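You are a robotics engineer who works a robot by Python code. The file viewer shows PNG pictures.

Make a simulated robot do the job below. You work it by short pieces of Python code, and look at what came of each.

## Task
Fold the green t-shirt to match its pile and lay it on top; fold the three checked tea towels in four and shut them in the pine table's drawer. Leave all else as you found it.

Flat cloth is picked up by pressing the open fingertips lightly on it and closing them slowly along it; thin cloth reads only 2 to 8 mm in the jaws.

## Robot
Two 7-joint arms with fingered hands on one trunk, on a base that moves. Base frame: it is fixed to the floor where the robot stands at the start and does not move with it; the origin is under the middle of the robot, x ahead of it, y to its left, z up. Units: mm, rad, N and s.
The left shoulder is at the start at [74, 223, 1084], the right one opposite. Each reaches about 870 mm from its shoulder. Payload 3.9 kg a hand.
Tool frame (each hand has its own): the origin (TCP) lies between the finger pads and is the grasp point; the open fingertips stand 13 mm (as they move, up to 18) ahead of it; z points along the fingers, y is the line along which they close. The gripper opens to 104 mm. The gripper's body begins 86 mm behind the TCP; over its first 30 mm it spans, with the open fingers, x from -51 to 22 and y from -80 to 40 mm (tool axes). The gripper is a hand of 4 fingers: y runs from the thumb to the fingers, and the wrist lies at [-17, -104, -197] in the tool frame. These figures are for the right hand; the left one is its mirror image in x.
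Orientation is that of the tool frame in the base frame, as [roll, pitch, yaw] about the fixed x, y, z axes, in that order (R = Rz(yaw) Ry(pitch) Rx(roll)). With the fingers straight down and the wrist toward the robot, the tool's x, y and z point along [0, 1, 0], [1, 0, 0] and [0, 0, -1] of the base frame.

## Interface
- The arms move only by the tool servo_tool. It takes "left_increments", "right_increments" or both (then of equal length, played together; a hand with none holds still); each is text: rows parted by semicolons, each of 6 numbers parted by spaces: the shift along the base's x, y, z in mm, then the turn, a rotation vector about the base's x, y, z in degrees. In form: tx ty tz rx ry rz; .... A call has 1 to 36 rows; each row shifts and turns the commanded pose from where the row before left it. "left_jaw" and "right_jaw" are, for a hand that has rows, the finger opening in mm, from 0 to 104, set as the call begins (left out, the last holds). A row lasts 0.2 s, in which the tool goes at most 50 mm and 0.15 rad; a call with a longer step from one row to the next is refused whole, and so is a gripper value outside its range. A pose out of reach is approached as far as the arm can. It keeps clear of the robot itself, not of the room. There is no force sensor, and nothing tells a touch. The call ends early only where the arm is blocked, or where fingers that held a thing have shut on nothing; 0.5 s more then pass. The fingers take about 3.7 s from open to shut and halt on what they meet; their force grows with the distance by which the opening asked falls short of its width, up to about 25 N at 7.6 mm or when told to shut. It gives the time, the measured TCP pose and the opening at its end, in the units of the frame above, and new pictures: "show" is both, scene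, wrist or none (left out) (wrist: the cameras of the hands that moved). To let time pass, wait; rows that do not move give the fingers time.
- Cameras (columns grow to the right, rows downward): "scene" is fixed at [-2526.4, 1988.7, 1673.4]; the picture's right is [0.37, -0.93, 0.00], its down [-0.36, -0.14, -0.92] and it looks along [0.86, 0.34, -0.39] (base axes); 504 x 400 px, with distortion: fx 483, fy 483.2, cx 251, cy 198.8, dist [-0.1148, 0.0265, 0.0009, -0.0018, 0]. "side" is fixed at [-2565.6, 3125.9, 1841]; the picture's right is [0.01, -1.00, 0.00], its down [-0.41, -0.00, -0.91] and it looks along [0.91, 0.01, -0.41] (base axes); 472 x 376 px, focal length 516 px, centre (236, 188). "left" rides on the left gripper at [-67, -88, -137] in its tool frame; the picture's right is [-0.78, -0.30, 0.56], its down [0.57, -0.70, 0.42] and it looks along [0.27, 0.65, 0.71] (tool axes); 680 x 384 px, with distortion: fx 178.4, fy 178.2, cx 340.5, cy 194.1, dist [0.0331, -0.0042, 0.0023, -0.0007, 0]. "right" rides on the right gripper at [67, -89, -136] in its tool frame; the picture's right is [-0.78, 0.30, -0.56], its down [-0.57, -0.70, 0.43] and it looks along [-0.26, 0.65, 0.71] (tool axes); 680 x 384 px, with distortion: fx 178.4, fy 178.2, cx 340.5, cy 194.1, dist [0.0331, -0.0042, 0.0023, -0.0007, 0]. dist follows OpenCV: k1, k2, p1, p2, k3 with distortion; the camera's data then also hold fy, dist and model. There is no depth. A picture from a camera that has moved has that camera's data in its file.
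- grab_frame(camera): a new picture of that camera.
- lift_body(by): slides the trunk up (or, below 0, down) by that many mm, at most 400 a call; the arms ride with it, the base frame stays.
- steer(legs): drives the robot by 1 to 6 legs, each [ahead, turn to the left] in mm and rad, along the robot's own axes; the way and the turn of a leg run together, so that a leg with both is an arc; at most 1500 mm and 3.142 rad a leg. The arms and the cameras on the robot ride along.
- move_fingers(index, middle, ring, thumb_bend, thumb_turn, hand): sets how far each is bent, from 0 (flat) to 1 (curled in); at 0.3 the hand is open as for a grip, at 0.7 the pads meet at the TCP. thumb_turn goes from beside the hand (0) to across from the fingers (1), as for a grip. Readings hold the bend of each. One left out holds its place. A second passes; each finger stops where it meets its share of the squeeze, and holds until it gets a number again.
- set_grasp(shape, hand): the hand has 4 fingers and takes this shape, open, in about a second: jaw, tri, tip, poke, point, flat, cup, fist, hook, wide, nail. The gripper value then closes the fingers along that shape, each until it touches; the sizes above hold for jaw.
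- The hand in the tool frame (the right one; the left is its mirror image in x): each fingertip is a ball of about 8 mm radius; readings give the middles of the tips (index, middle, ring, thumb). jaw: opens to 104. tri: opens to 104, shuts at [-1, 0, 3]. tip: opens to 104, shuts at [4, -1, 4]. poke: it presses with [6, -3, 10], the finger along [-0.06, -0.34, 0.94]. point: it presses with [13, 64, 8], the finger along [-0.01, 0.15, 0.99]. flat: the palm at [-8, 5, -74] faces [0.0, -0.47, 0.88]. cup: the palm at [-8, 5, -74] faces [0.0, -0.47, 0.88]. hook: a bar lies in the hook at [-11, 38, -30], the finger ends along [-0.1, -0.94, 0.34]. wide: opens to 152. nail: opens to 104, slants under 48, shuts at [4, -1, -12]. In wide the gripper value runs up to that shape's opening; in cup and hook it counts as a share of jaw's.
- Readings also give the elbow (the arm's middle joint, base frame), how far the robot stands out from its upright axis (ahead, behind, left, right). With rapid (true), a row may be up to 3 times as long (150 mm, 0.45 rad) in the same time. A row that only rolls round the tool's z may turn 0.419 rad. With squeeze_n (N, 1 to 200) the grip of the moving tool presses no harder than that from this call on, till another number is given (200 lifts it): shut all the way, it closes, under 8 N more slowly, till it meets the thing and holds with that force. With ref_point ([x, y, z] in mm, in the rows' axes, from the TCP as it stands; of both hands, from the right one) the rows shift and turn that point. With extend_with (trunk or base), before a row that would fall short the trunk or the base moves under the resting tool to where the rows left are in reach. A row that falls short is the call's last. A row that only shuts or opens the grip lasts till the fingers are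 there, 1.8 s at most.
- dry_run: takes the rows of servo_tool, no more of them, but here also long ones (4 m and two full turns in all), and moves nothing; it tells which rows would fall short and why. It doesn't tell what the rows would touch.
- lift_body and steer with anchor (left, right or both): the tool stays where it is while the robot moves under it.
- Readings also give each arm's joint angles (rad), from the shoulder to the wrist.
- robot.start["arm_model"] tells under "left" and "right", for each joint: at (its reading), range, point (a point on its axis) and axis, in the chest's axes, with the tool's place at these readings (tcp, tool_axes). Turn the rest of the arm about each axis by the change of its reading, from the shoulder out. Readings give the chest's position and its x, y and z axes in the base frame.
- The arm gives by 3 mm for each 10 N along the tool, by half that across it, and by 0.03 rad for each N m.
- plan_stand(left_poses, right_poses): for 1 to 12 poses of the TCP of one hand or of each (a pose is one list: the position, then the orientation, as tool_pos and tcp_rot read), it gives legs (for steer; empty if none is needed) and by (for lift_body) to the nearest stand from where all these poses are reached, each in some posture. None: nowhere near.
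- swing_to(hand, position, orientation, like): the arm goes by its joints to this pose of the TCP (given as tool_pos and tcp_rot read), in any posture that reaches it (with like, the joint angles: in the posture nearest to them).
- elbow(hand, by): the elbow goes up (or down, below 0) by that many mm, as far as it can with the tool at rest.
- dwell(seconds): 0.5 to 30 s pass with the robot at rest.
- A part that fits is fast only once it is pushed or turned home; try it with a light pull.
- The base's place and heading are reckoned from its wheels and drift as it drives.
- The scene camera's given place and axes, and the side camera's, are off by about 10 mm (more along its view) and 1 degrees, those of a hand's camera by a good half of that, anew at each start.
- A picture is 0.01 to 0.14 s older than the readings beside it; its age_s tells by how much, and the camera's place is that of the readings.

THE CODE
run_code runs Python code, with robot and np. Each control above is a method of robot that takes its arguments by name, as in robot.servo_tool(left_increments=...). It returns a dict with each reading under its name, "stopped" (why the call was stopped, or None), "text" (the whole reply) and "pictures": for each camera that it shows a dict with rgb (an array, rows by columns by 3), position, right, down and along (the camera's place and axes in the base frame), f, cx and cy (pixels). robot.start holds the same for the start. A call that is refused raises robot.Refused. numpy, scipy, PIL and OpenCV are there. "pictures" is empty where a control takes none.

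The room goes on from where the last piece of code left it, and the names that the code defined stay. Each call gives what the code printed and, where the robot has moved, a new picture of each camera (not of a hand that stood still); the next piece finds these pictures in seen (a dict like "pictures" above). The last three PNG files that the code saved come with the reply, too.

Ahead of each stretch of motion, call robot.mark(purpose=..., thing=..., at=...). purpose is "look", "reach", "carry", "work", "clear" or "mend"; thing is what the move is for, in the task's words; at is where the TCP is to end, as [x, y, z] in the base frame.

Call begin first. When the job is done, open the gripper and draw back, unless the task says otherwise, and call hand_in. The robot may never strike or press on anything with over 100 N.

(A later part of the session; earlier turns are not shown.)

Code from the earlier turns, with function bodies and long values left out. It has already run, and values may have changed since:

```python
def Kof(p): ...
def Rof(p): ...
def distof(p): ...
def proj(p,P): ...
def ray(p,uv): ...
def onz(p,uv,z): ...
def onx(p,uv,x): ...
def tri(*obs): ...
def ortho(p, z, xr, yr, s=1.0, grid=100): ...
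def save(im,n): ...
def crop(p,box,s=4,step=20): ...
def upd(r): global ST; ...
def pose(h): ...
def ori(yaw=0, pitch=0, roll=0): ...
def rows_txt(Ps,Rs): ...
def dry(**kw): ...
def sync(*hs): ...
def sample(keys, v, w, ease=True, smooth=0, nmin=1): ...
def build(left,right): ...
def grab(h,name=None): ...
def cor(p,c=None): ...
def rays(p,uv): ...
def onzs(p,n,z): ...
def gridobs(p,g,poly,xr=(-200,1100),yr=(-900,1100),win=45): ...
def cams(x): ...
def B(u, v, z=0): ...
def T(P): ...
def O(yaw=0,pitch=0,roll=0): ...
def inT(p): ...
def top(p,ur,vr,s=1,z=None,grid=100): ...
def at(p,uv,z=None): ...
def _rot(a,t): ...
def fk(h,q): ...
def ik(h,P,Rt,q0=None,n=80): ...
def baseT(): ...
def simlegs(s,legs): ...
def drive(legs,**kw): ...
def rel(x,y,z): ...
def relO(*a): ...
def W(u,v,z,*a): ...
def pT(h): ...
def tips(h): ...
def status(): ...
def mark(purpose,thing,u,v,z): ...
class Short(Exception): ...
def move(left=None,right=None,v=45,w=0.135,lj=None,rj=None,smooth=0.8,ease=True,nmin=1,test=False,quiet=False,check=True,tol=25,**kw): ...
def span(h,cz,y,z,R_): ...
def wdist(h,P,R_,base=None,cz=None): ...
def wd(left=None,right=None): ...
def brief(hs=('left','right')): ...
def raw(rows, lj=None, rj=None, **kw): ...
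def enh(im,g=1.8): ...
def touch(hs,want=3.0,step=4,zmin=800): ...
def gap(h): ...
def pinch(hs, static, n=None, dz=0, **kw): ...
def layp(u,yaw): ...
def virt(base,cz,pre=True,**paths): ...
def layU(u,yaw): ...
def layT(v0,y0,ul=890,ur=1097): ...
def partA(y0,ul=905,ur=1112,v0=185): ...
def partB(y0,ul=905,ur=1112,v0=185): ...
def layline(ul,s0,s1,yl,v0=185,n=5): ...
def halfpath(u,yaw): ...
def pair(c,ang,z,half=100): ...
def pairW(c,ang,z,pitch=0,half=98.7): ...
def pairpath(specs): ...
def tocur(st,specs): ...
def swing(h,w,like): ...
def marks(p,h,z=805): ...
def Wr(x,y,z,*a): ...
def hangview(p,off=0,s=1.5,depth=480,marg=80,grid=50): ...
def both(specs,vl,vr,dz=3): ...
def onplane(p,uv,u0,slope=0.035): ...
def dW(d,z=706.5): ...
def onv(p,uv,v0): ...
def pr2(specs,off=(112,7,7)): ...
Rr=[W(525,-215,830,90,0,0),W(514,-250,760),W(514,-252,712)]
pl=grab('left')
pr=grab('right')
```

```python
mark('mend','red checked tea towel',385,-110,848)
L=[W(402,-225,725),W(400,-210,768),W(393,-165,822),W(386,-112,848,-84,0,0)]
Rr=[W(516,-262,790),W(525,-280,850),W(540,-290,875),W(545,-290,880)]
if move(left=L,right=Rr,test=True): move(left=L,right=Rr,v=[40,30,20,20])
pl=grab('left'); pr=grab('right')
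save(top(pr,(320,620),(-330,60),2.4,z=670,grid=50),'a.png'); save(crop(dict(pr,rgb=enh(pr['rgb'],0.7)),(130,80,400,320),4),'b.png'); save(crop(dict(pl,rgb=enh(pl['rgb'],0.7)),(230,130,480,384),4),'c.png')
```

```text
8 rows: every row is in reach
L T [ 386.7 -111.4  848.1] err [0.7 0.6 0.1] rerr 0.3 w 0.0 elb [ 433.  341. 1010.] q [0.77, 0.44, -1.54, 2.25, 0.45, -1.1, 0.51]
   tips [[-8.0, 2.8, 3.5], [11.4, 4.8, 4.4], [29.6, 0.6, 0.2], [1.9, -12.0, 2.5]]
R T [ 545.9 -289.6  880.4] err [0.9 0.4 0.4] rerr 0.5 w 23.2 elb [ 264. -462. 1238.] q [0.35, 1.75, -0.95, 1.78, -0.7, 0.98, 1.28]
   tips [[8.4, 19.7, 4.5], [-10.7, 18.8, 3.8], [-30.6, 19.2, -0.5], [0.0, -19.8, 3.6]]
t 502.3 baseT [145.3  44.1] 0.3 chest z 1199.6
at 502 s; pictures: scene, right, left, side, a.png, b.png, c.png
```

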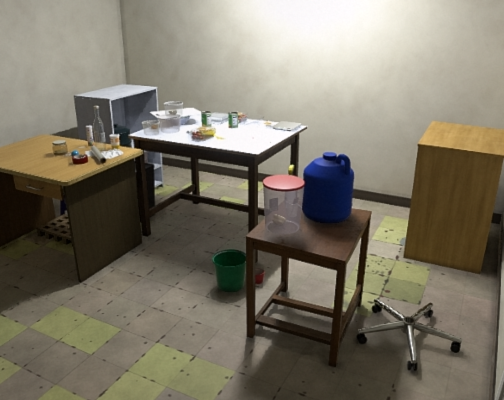

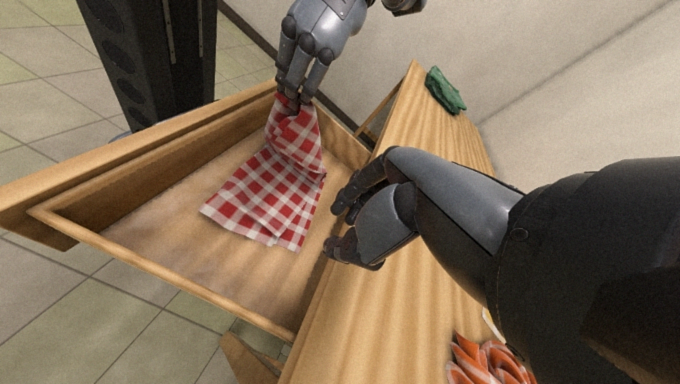

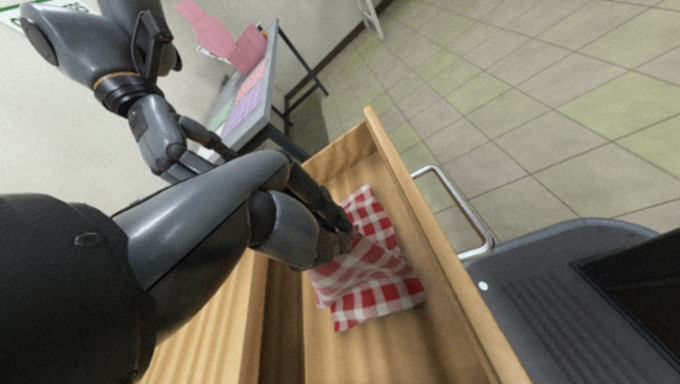

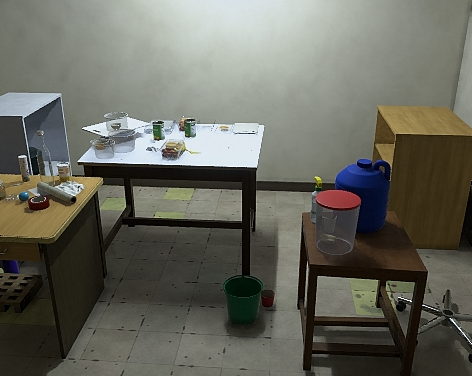

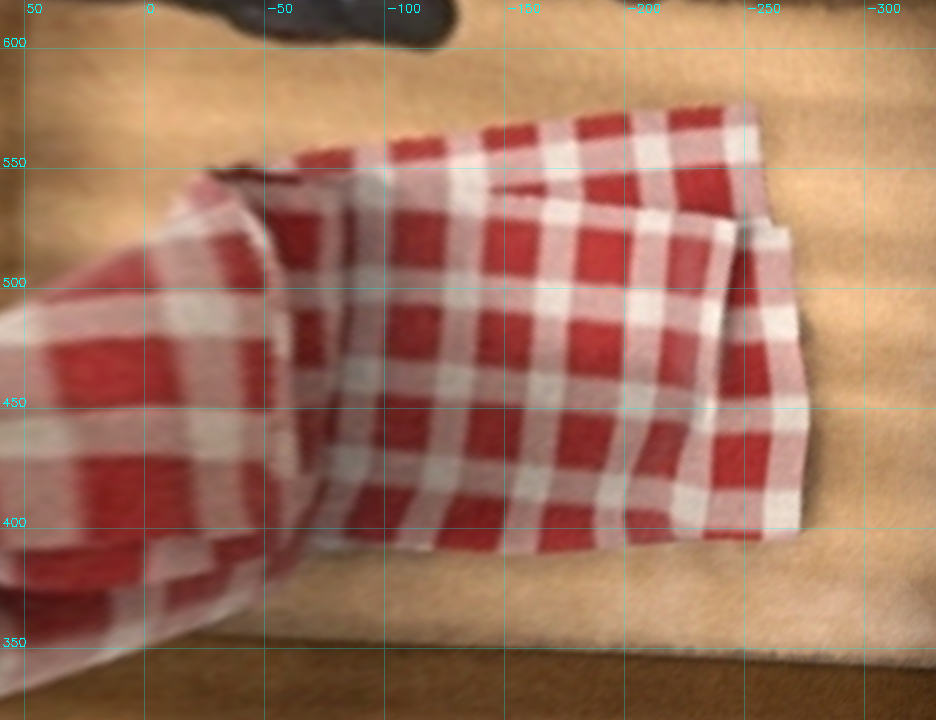

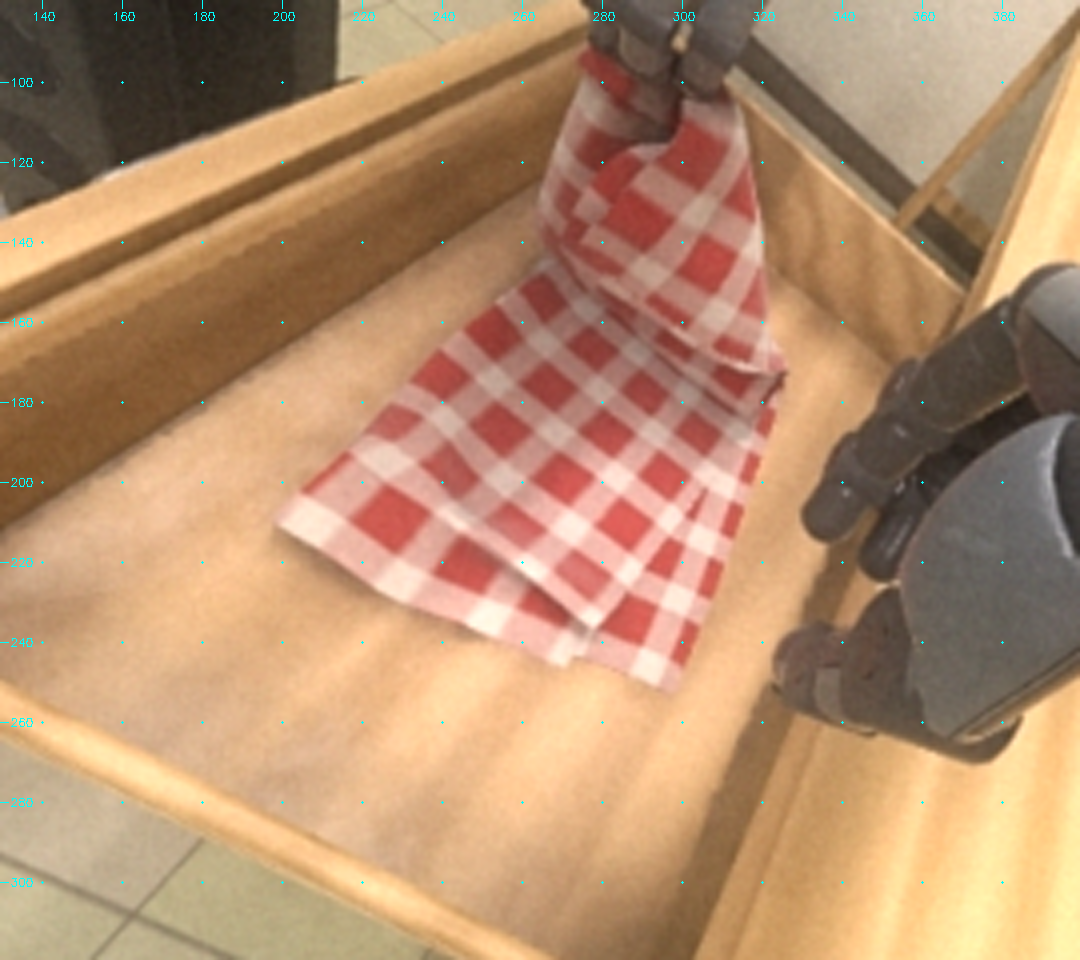

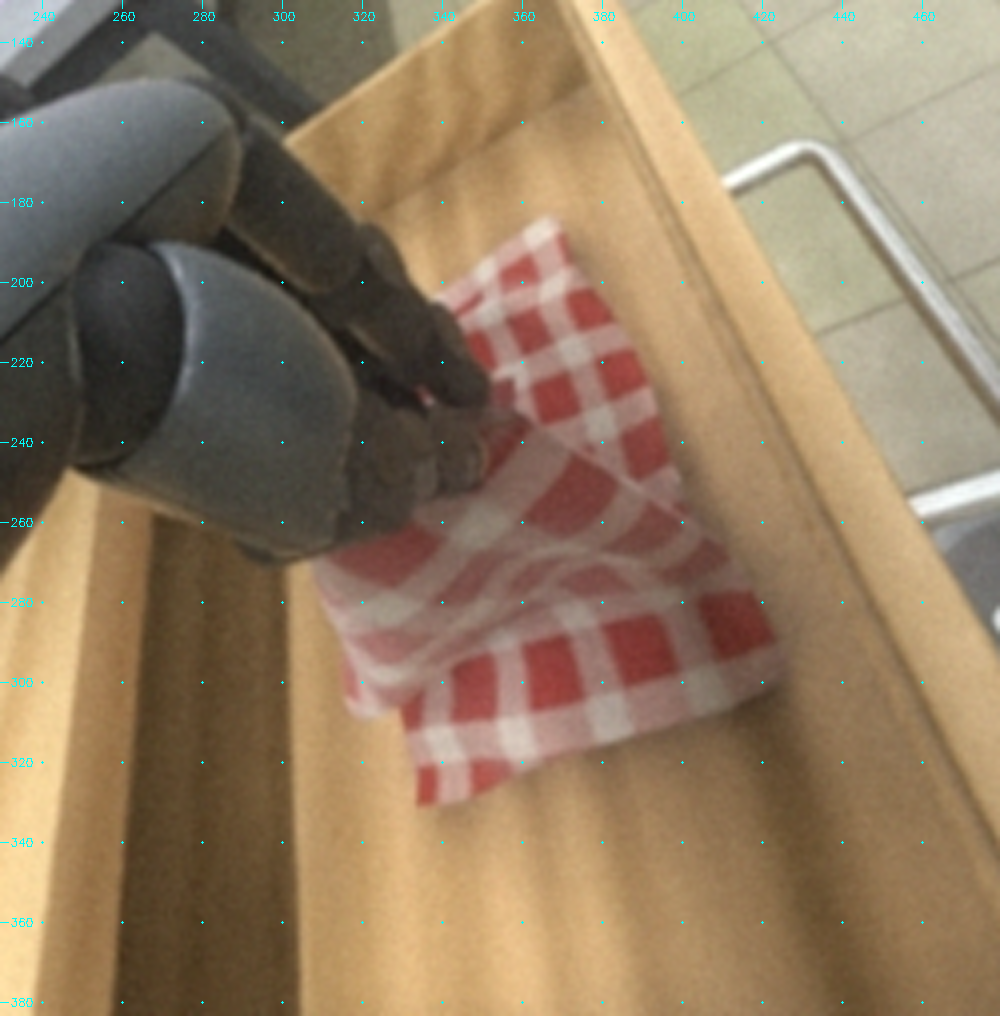

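```python
mark('mend','red checked tea towel',770,400,835)
L=[W(420,-105,1000,-75,10,0),W(520,-95,1200,-55,35,0),W(640,-85,1325,-45,45,0),W(765,-75,1325,-45,45,0)]
Rr=[W(550,-310,920,75,0,0),W(570,-330,980,50,5,0),W(590,-330,1020,35,10,0),W(600,-320,1040,30,10,0)]
L2=[W(765,-20,1260,-45,40,0),W(768,200,1030,-60,20,0),W(770,400,835,-75,0,0)]
if move(left=L+L2,right=Rr+[Rr[-1]]*3,test=True): move(left=L,right=Rr,v=38)
pl=grab('left'); pr=grab('right')
save(enh(pl['rgb'],0.8),'a.png'); save(enh(pr['rgb'],0.8),'b.png')
```

```text
32 rows: every row is in reach
L T [ 765.5  -73.6 1325. ] err [0.5 1.4 0. ] rerr 0.2 w 0.0 elb [ 508.  272. 1115.] q [1.15, 0.25, -0.42, 1.8, 0.56, -1.12, 0.4]
   tips [[-8.0, 2.8, 3.5], [11.4, 4.8, 4.4], [29.0, -0.4, 0.3], [2.5, -10.2, 3.1]]
R T [ 601.1 -319.8 1040.4] err [1.1 0.2 0.4] rerr 0.4 w 23.2 elb [ 186. -397. 1385.] q [0.5, 2.38, -1.09, 2.24, 0.19, 0.37, 1.5]
   tips [[8.4, 19.7, 4.5], [-10.7, 18.8, 3.8], [-30.6, 19.2, -0.5], [0.0, -19.8, 3.6]]
t 506.8 baseT [145.3  44.1] 0.3 chest z 1199.7
at 507 s; pictures: scene, right, left, side, a.png, b.png
```

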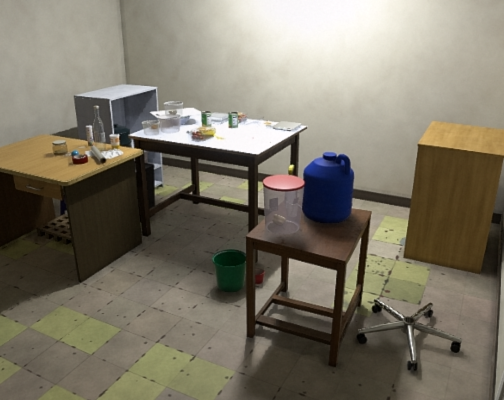

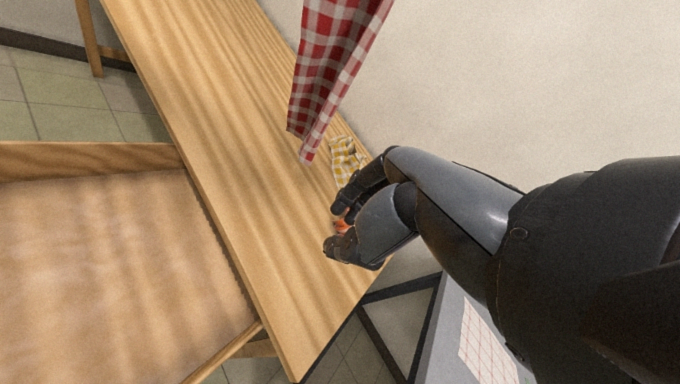

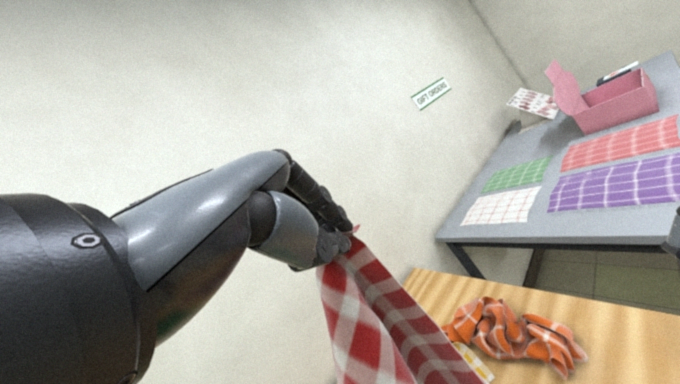

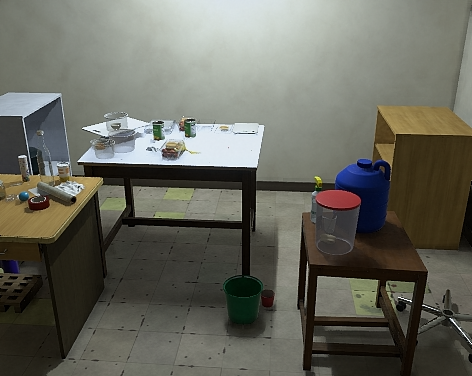

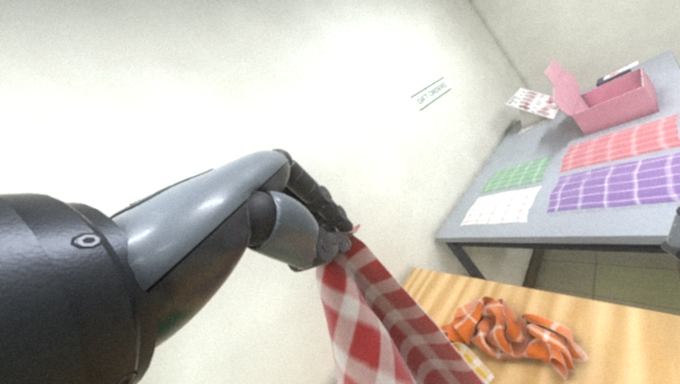

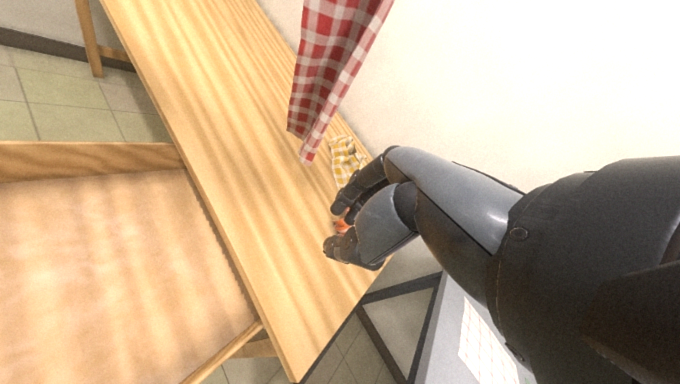

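```python
L2=[W(765,-30,1275,-45,40,0),W(766,30,1235,-47,36,0),W(768,230,1020,-60,18,0),W(770,410,840,-70,0,0)]
Rr=[W(620,-280,1030,25,8,0),W(640,-230,1020,20,5,0),W(670,-150,1000,15,0,0),W(700,-100,980,10,0,0)]
if move(left=L2,right=Rr,test=True): move(left=L2,right=Rr,v=[24,28,36,32])
pl=grab('left'); pr=grab('right')
save(top(pl,(580,1000),(-150,500),1.7,z=810,grid=50),'a.png'); save(top(pr,(580,1000),(-150,500),1.7,z=810,grid=50),'b.png')
```

```text
17 rows: every row is in reach
L T [770.2 411.  840.5] err [0.2 1.  0.5] rerr 0.4 w 0.0 elb [ 406.  443. 1054.] q [0.64, 0.76, -0.22, 1.09, 1.41, -1.46, -1.22]
   tips [[-8.0, 2.8, 3.5], [11.4, 4.8, 4.4], [29.0, -0.4, 0.3], [2.5, -10.2, 3.1]]
R T [700.6 -98.8 980. ] err [0.6 1.2 0. ] rerr 0.5 w 23.2 elb [ 384. -346. 1354.] q [-1.03, 2.56, 0.81, 2.13, 0.98, -0.6, 1.53]
   tips [[8.4, 19.7, 4.5], [-10.7, 18.8, 3.8], [-30.6, 19.2, -0.5], [0.0, -19.8, 3.6]]
t 514.5 baseT [145.3  44.1] 0.3 chest z 1199.8
at 514 s; pictures: scene, right, left, side, a.png, b.png
```

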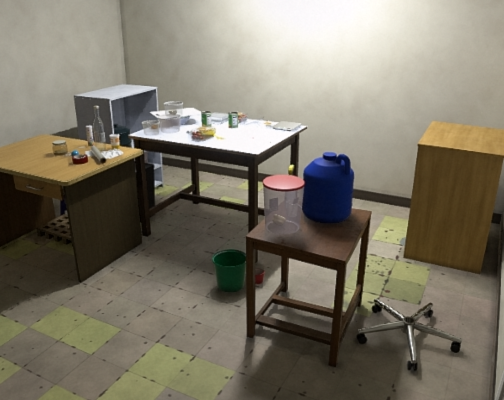

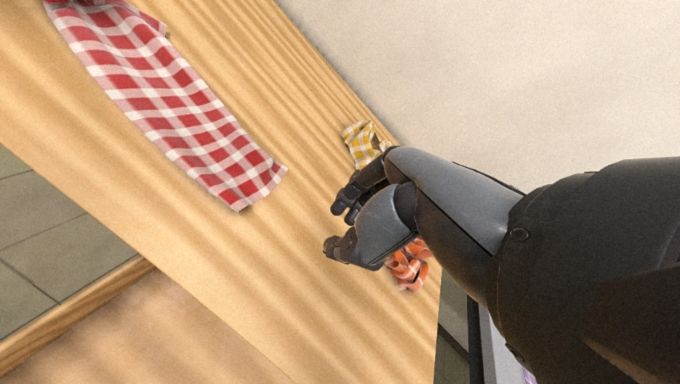

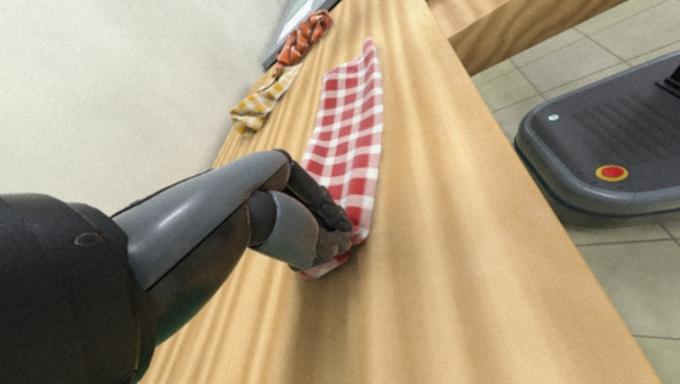

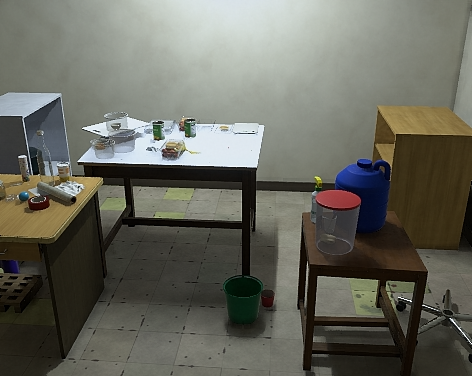

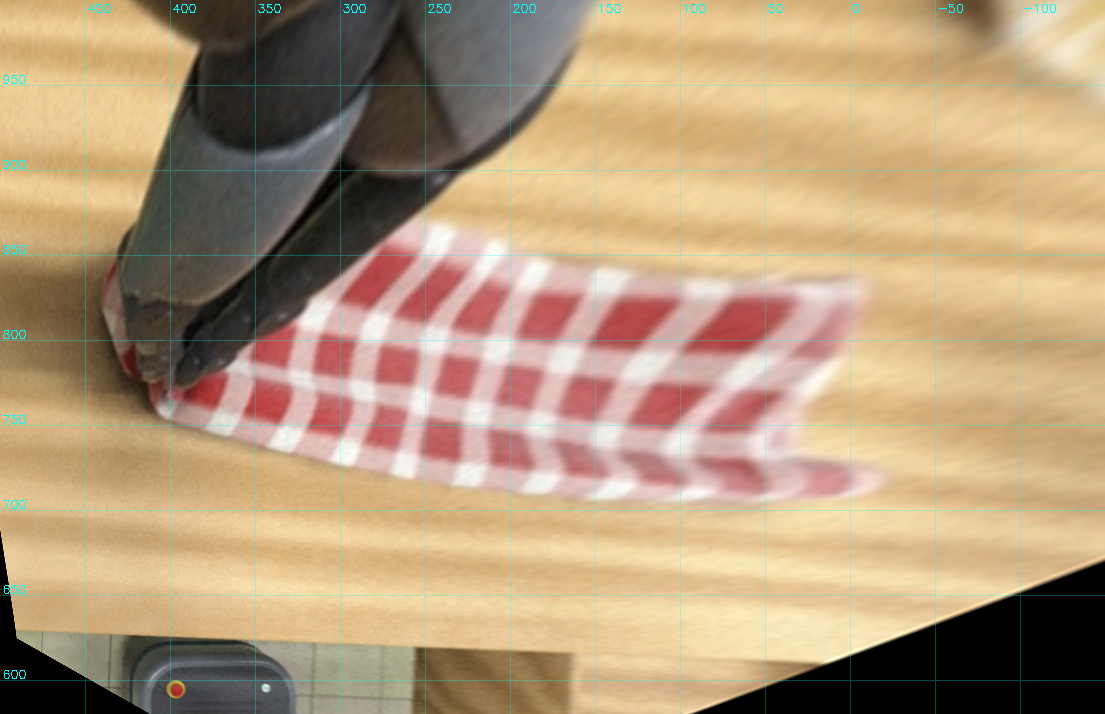

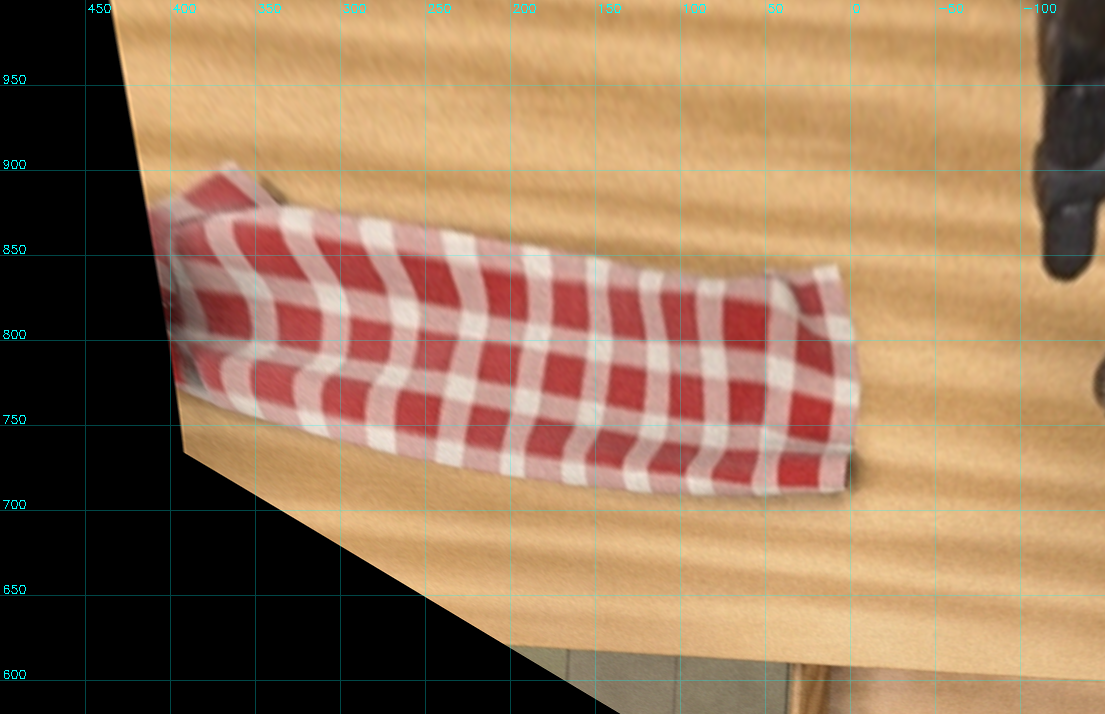

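```python
mark('clear','red checked tea towel',830,380,930)
move(left=[W(770,412,826)],v=14,quiet=True)
raw({'left':[(0,0,0)]*5},lj=34)
move(left=[W(772,412,870),W(830,400,940,-30,0,0)],v=[25,40],quiet=True)
mark('reach','red checked tea towel',800,0,920)
swing('right',W(790,-10,925,10,0,0),[0.5,0.6,-0.7,1.4,0.35,-1.0,0.8]); status()
pl=grab('left'); pr=grab('right')
save(top(pl,(680,980),(200,520),3,z=808,grid=50),'a.png'); save(top(pr,(680,980),(-80,240),3,z=808,grid=50),'b.png'); save(crop(dict(pl,rgb=enh(pl['rgb'],0.8)),(300,140,500,340),5),'c.png')
```

```text
None
L T [830.3 400.8 940. ] err [0. 0. 0.] rerr 0.0 w 34.5 elb [ 404.  449. 1059.] q [0.64, 0.78, -0.2, 1.37, 1.07, -1.28, -0.34]
   tips [[-8.9, 26.1, 3.5], [11.2, 24.7, 4.3], [32.1, 24.5, 0.1], [0.2, -26.7, 3.1]]
R T [790.5  -9.4 925.3] err [0. 0. 0.] rerr 0.0 w 23.2 elb [ 453. -294. 1060.] q [0.83, 0.64, -0.89, 1.72, 0.55, -1.3, 0.91]
   tips [[8.4, 19.7, 4.5], [-10.7, 18.8, 3.8], [-30.6, 19.2, -0.5], [0.0, -19.8, 3.6]]
t 524.1 baseT [145.3  44.1] 0.3 chest z 1199.6
at 524 s; pictures: scene, right, left, side, a.png, b.png, c.png
```

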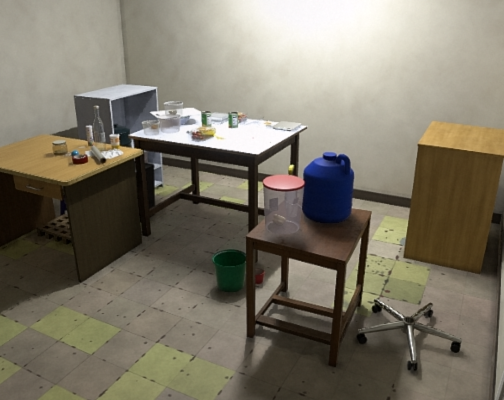

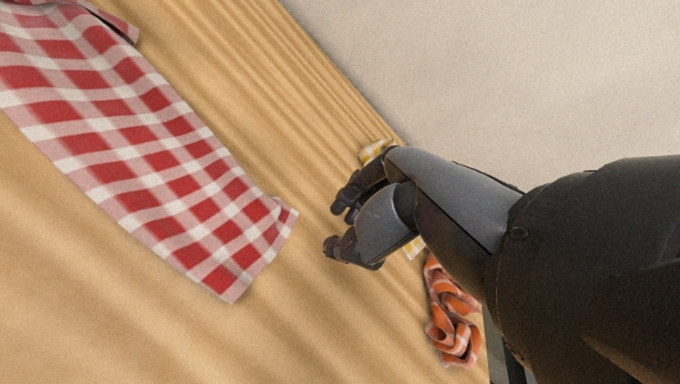

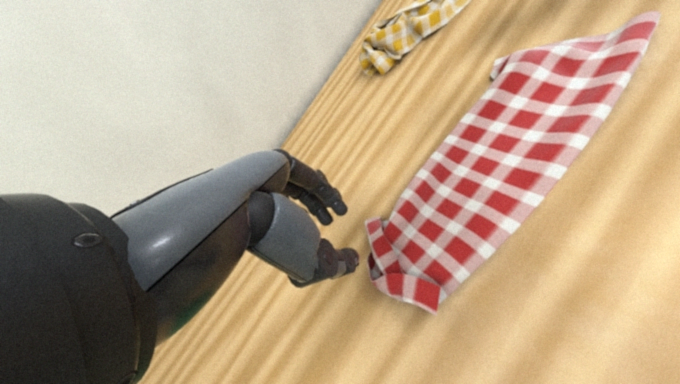

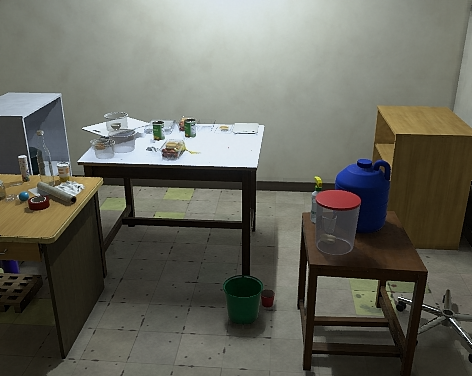

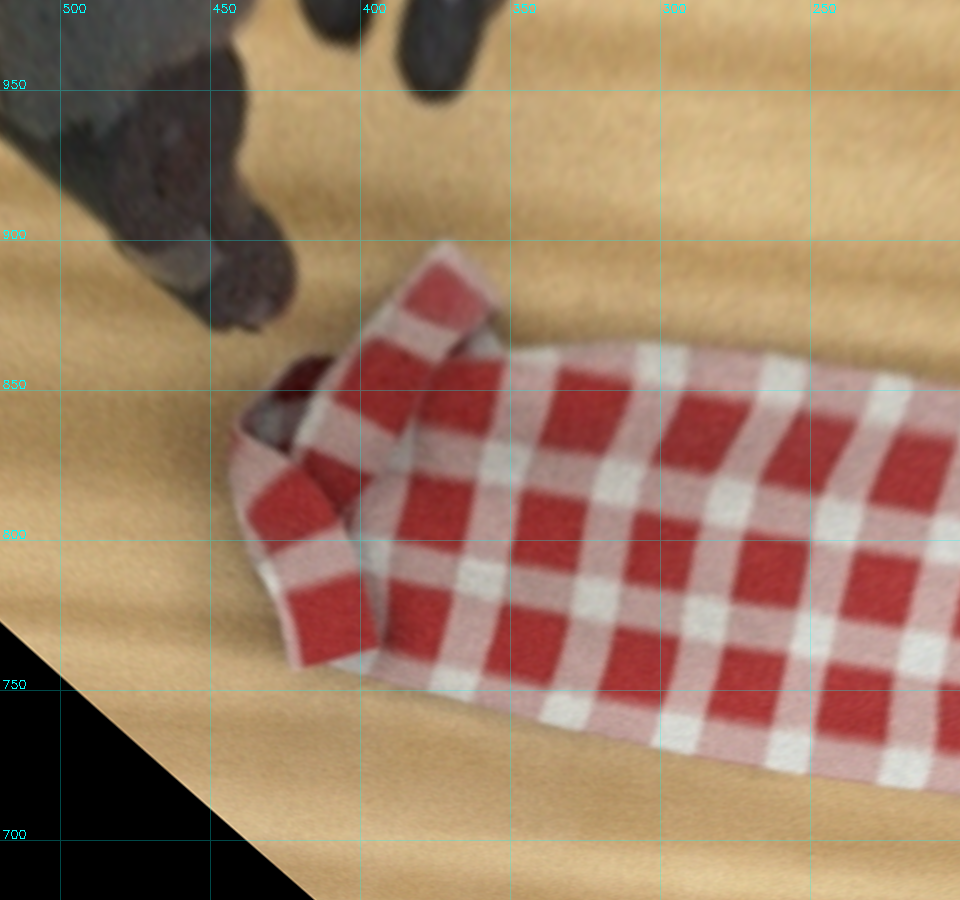

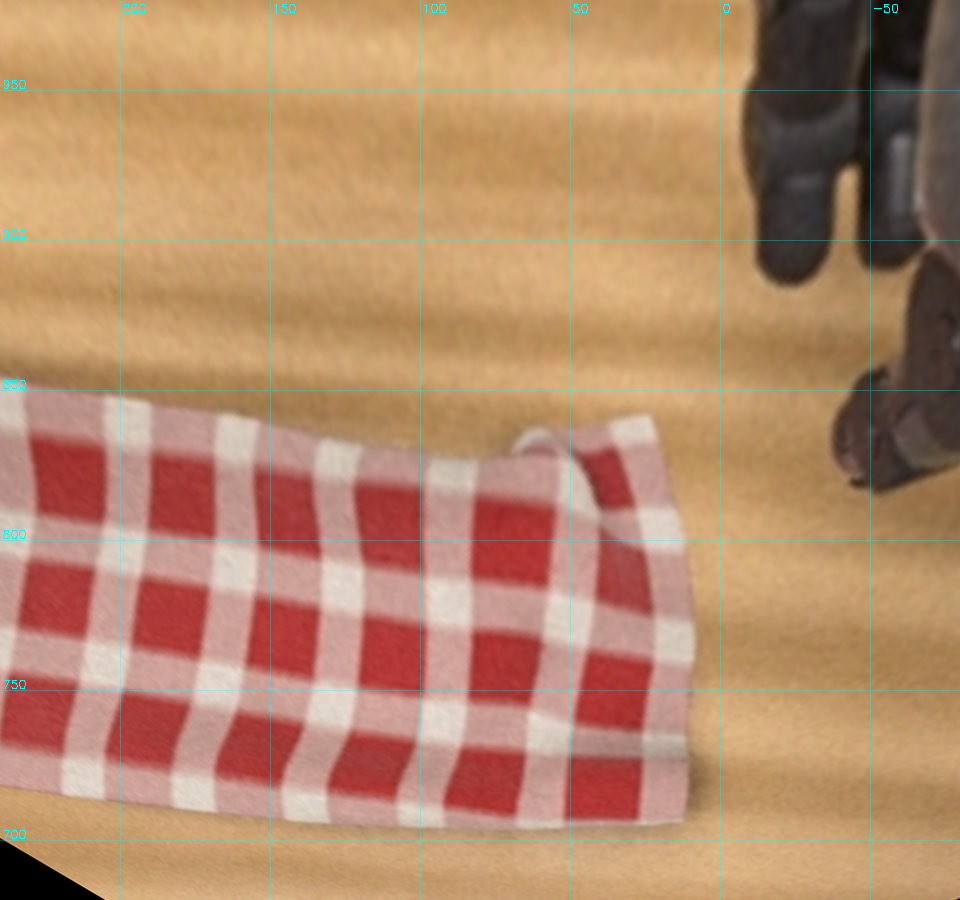

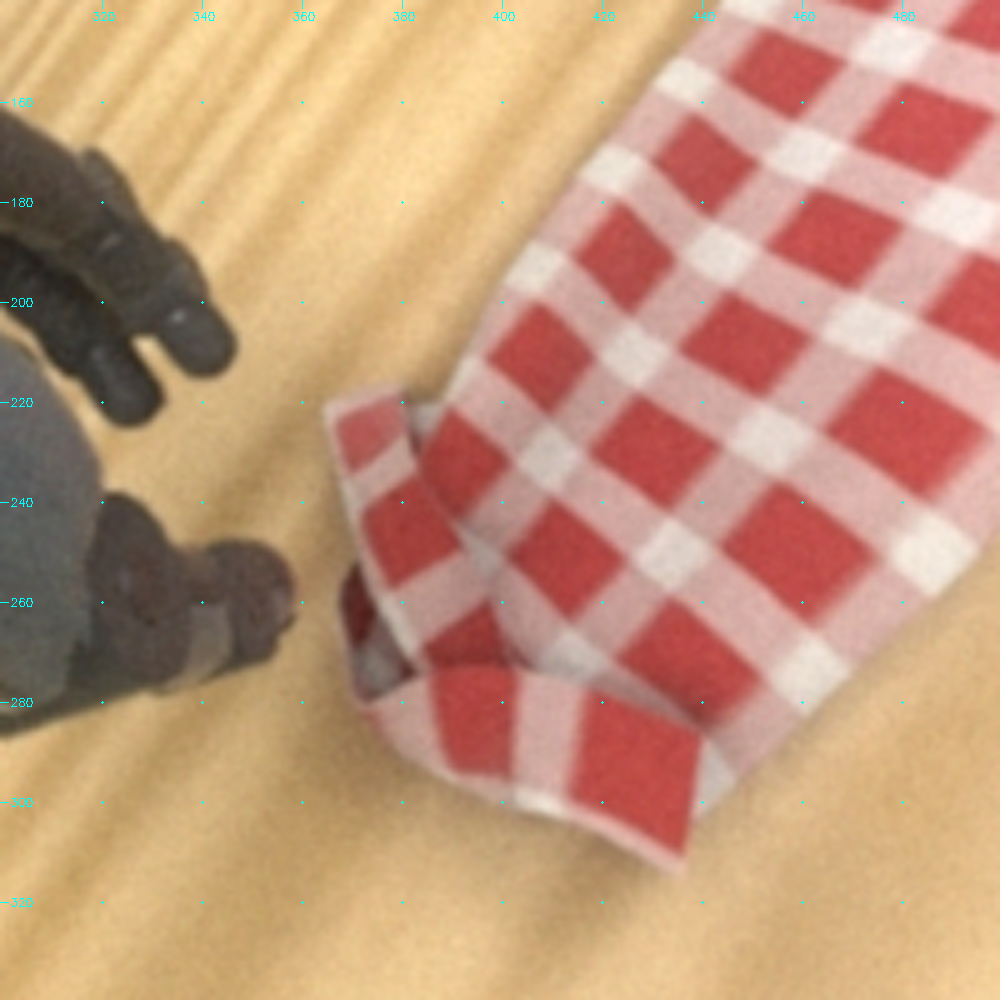

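```python
save(crop(dict(pl,rgb=enh(pl['rgb'],0.8)),(470,0,680,130),5),'a.png'); save(crop(dict(pr,rgb=enh(pr['rgb'],0.8)),(200,170,320,310),7),'b.png')
print(tri((inT(pl),(497,59)),(inT(pr),(298,212))), tri((inT(pl),(490,76)),(inT(pr),(276,197))), tri((inT(pl),(365,221)),(inT(pr),(139,28))))
```

```text
(array([844.3,  24.1, 802.6]), array([0.3, 0.3])) (array([837.6,  64.8, 805.9]), array([1.1, 1.1])) (array([897. , 371.7, 810.2]), array([0.3, 0.3]))
at 524 s; pictures: a.png, b.png
```

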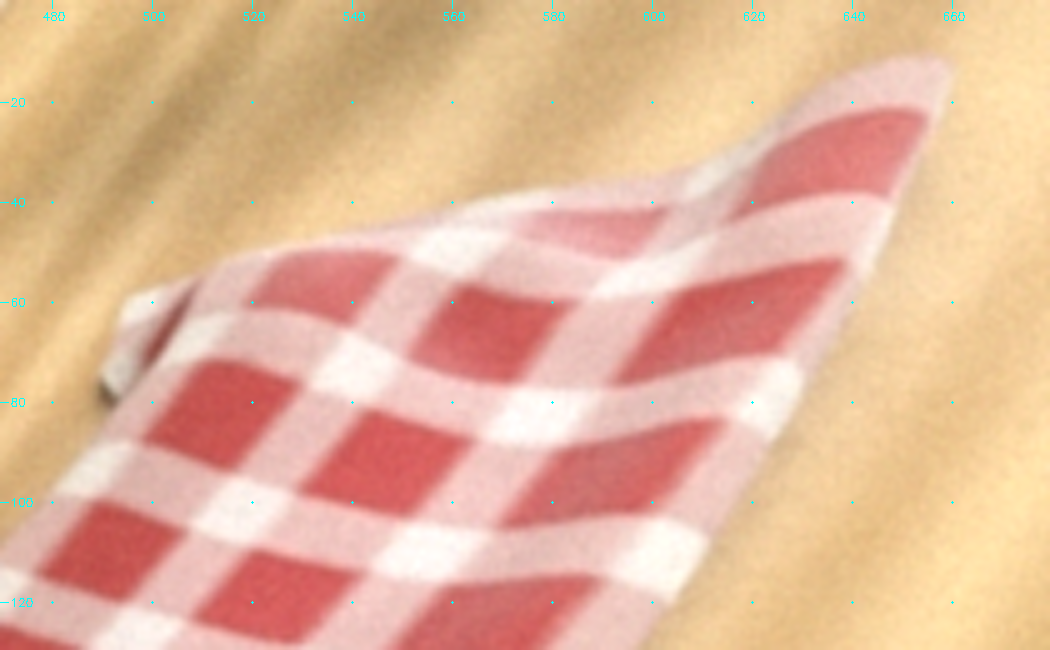

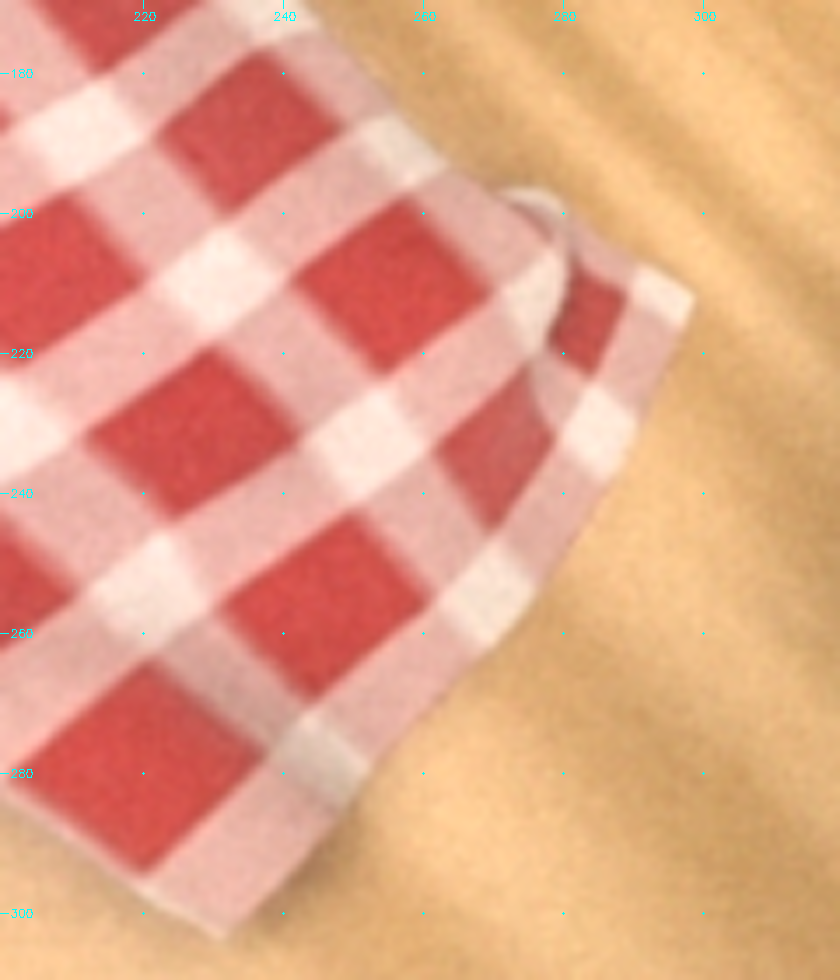

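```python
mark('mend','red checked tea towel',818,30,818)
L=[W(868,375,870,-33,0,0),W(871,373,835)]
Rr=[W(815,28,872,2,0,0),W(818,30,838)]
move(left=L,right=Rr,v=[35,20],lj=31,rj=31,quiet=True)
pl=grab('left'); pr=grab('right')
save(crop(marks(pl,'left',808),(290,170,430,320),5),'a.png'); save(crop(marks(pr,'right'),(250,160,390,310),5),'b.png')
```

```text
at 526 s; pictures: scene, right, left, side, a.png, b.png
```

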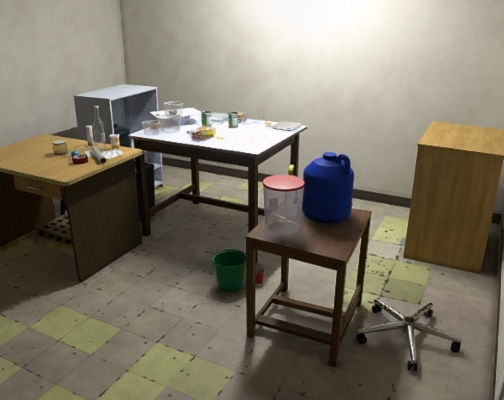

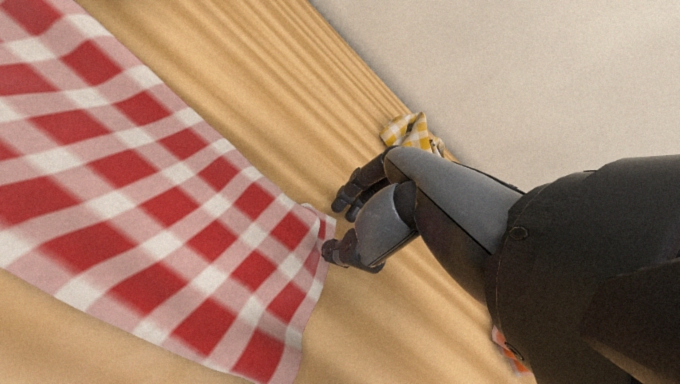

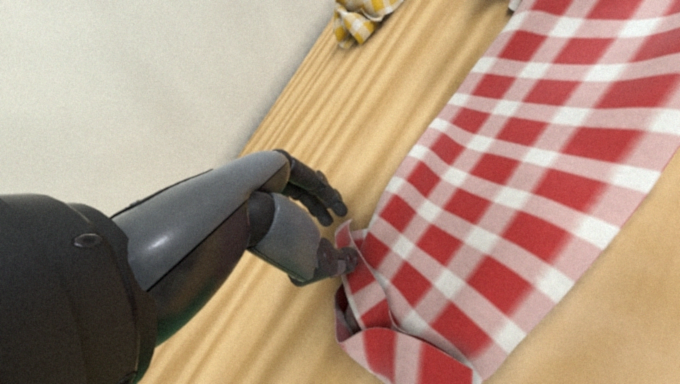

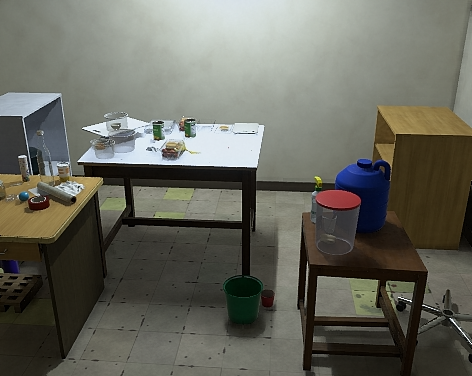

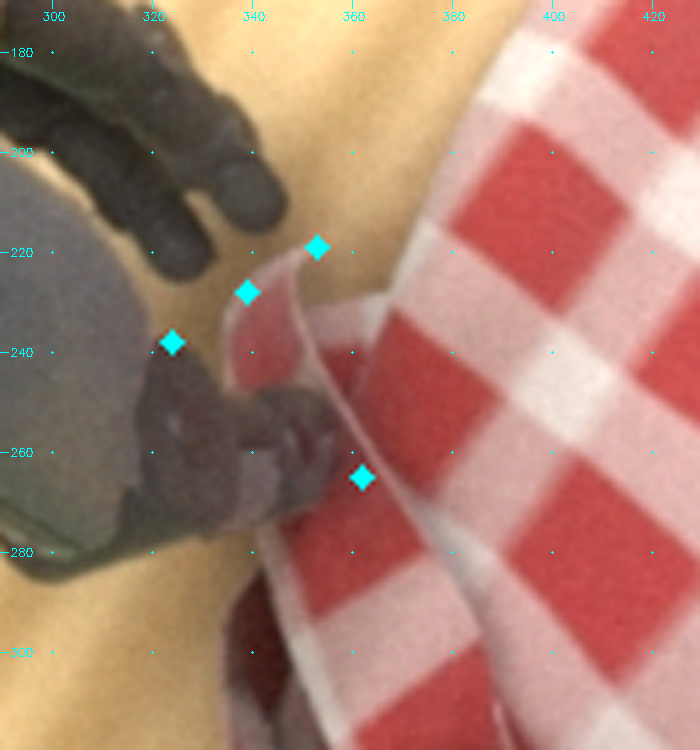

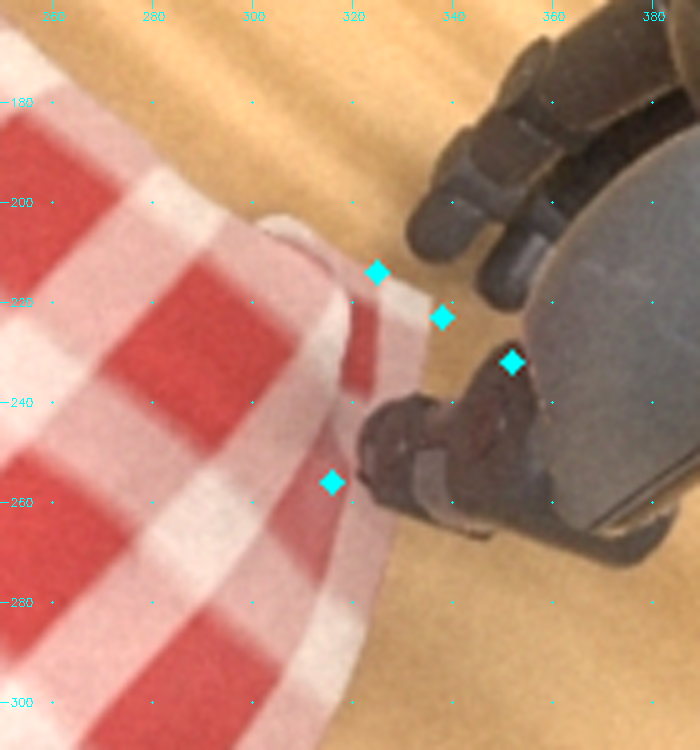

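```python
import inspect
status()
pl=grab('left'); pr=grab('right')
save(marks(pl,'left'),'a.png'); save(marks(pr,'right'),'b.png')
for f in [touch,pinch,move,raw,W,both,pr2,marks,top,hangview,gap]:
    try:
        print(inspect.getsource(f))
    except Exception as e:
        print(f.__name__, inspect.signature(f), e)
```

```text
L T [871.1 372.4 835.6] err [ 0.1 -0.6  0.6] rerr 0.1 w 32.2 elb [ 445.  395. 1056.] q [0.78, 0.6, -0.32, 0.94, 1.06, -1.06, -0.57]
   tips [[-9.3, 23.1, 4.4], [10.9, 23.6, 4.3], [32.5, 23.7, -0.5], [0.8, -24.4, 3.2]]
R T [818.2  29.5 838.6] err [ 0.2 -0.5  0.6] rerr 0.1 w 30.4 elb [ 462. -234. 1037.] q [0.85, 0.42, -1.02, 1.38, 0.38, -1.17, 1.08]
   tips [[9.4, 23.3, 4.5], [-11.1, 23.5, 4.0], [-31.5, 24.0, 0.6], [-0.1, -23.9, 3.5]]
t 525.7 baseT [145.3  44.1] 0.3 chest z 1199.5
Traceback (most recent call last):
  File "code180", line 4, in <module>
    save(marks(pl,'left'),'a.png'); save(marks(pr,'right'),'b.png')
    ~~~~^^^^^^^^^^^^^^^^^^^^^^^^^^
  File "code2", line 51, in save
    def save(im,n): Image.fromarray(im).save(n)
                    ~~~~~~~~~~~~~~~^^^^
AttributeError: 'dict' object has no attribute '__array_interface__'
at 526 s; pictures: none, as the robot has not moved
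```

```python
save(marks(pl,'left')['rgb'],'a.png'); save(marks(pr,'right')['rgb'],'b.png')
```

```text
at 526 s; pictures: a.png, b.png
```

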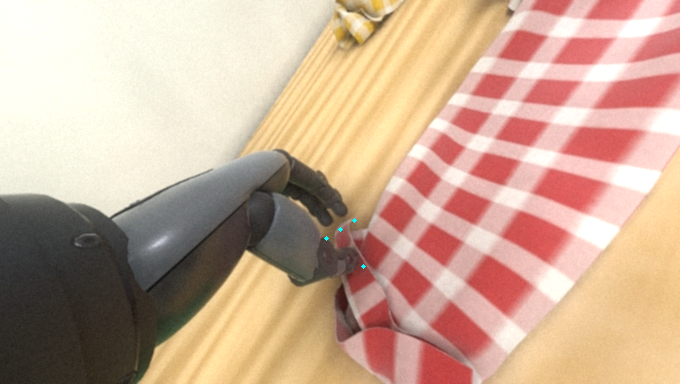

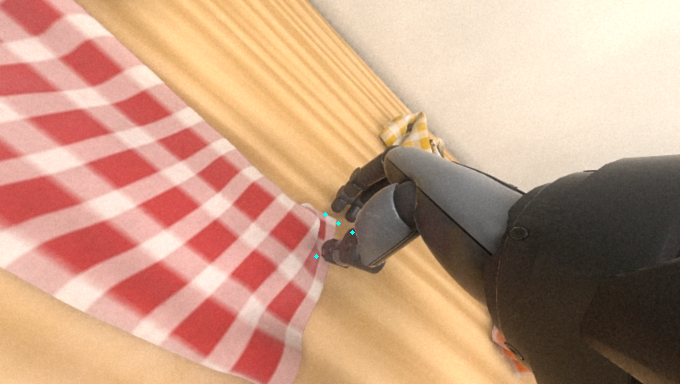

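```python
save(crop(marks(pl,'left'),(290,180,450,340),5),'a.png'); save(crop(marks(pr,'right'),(260,170,400,310),5),'b.png')
save(top(pl,(650,950),(150,500),2.5),'c.png')
```

```text
at 526 s; pictures: a.png, b.png, c.png
```

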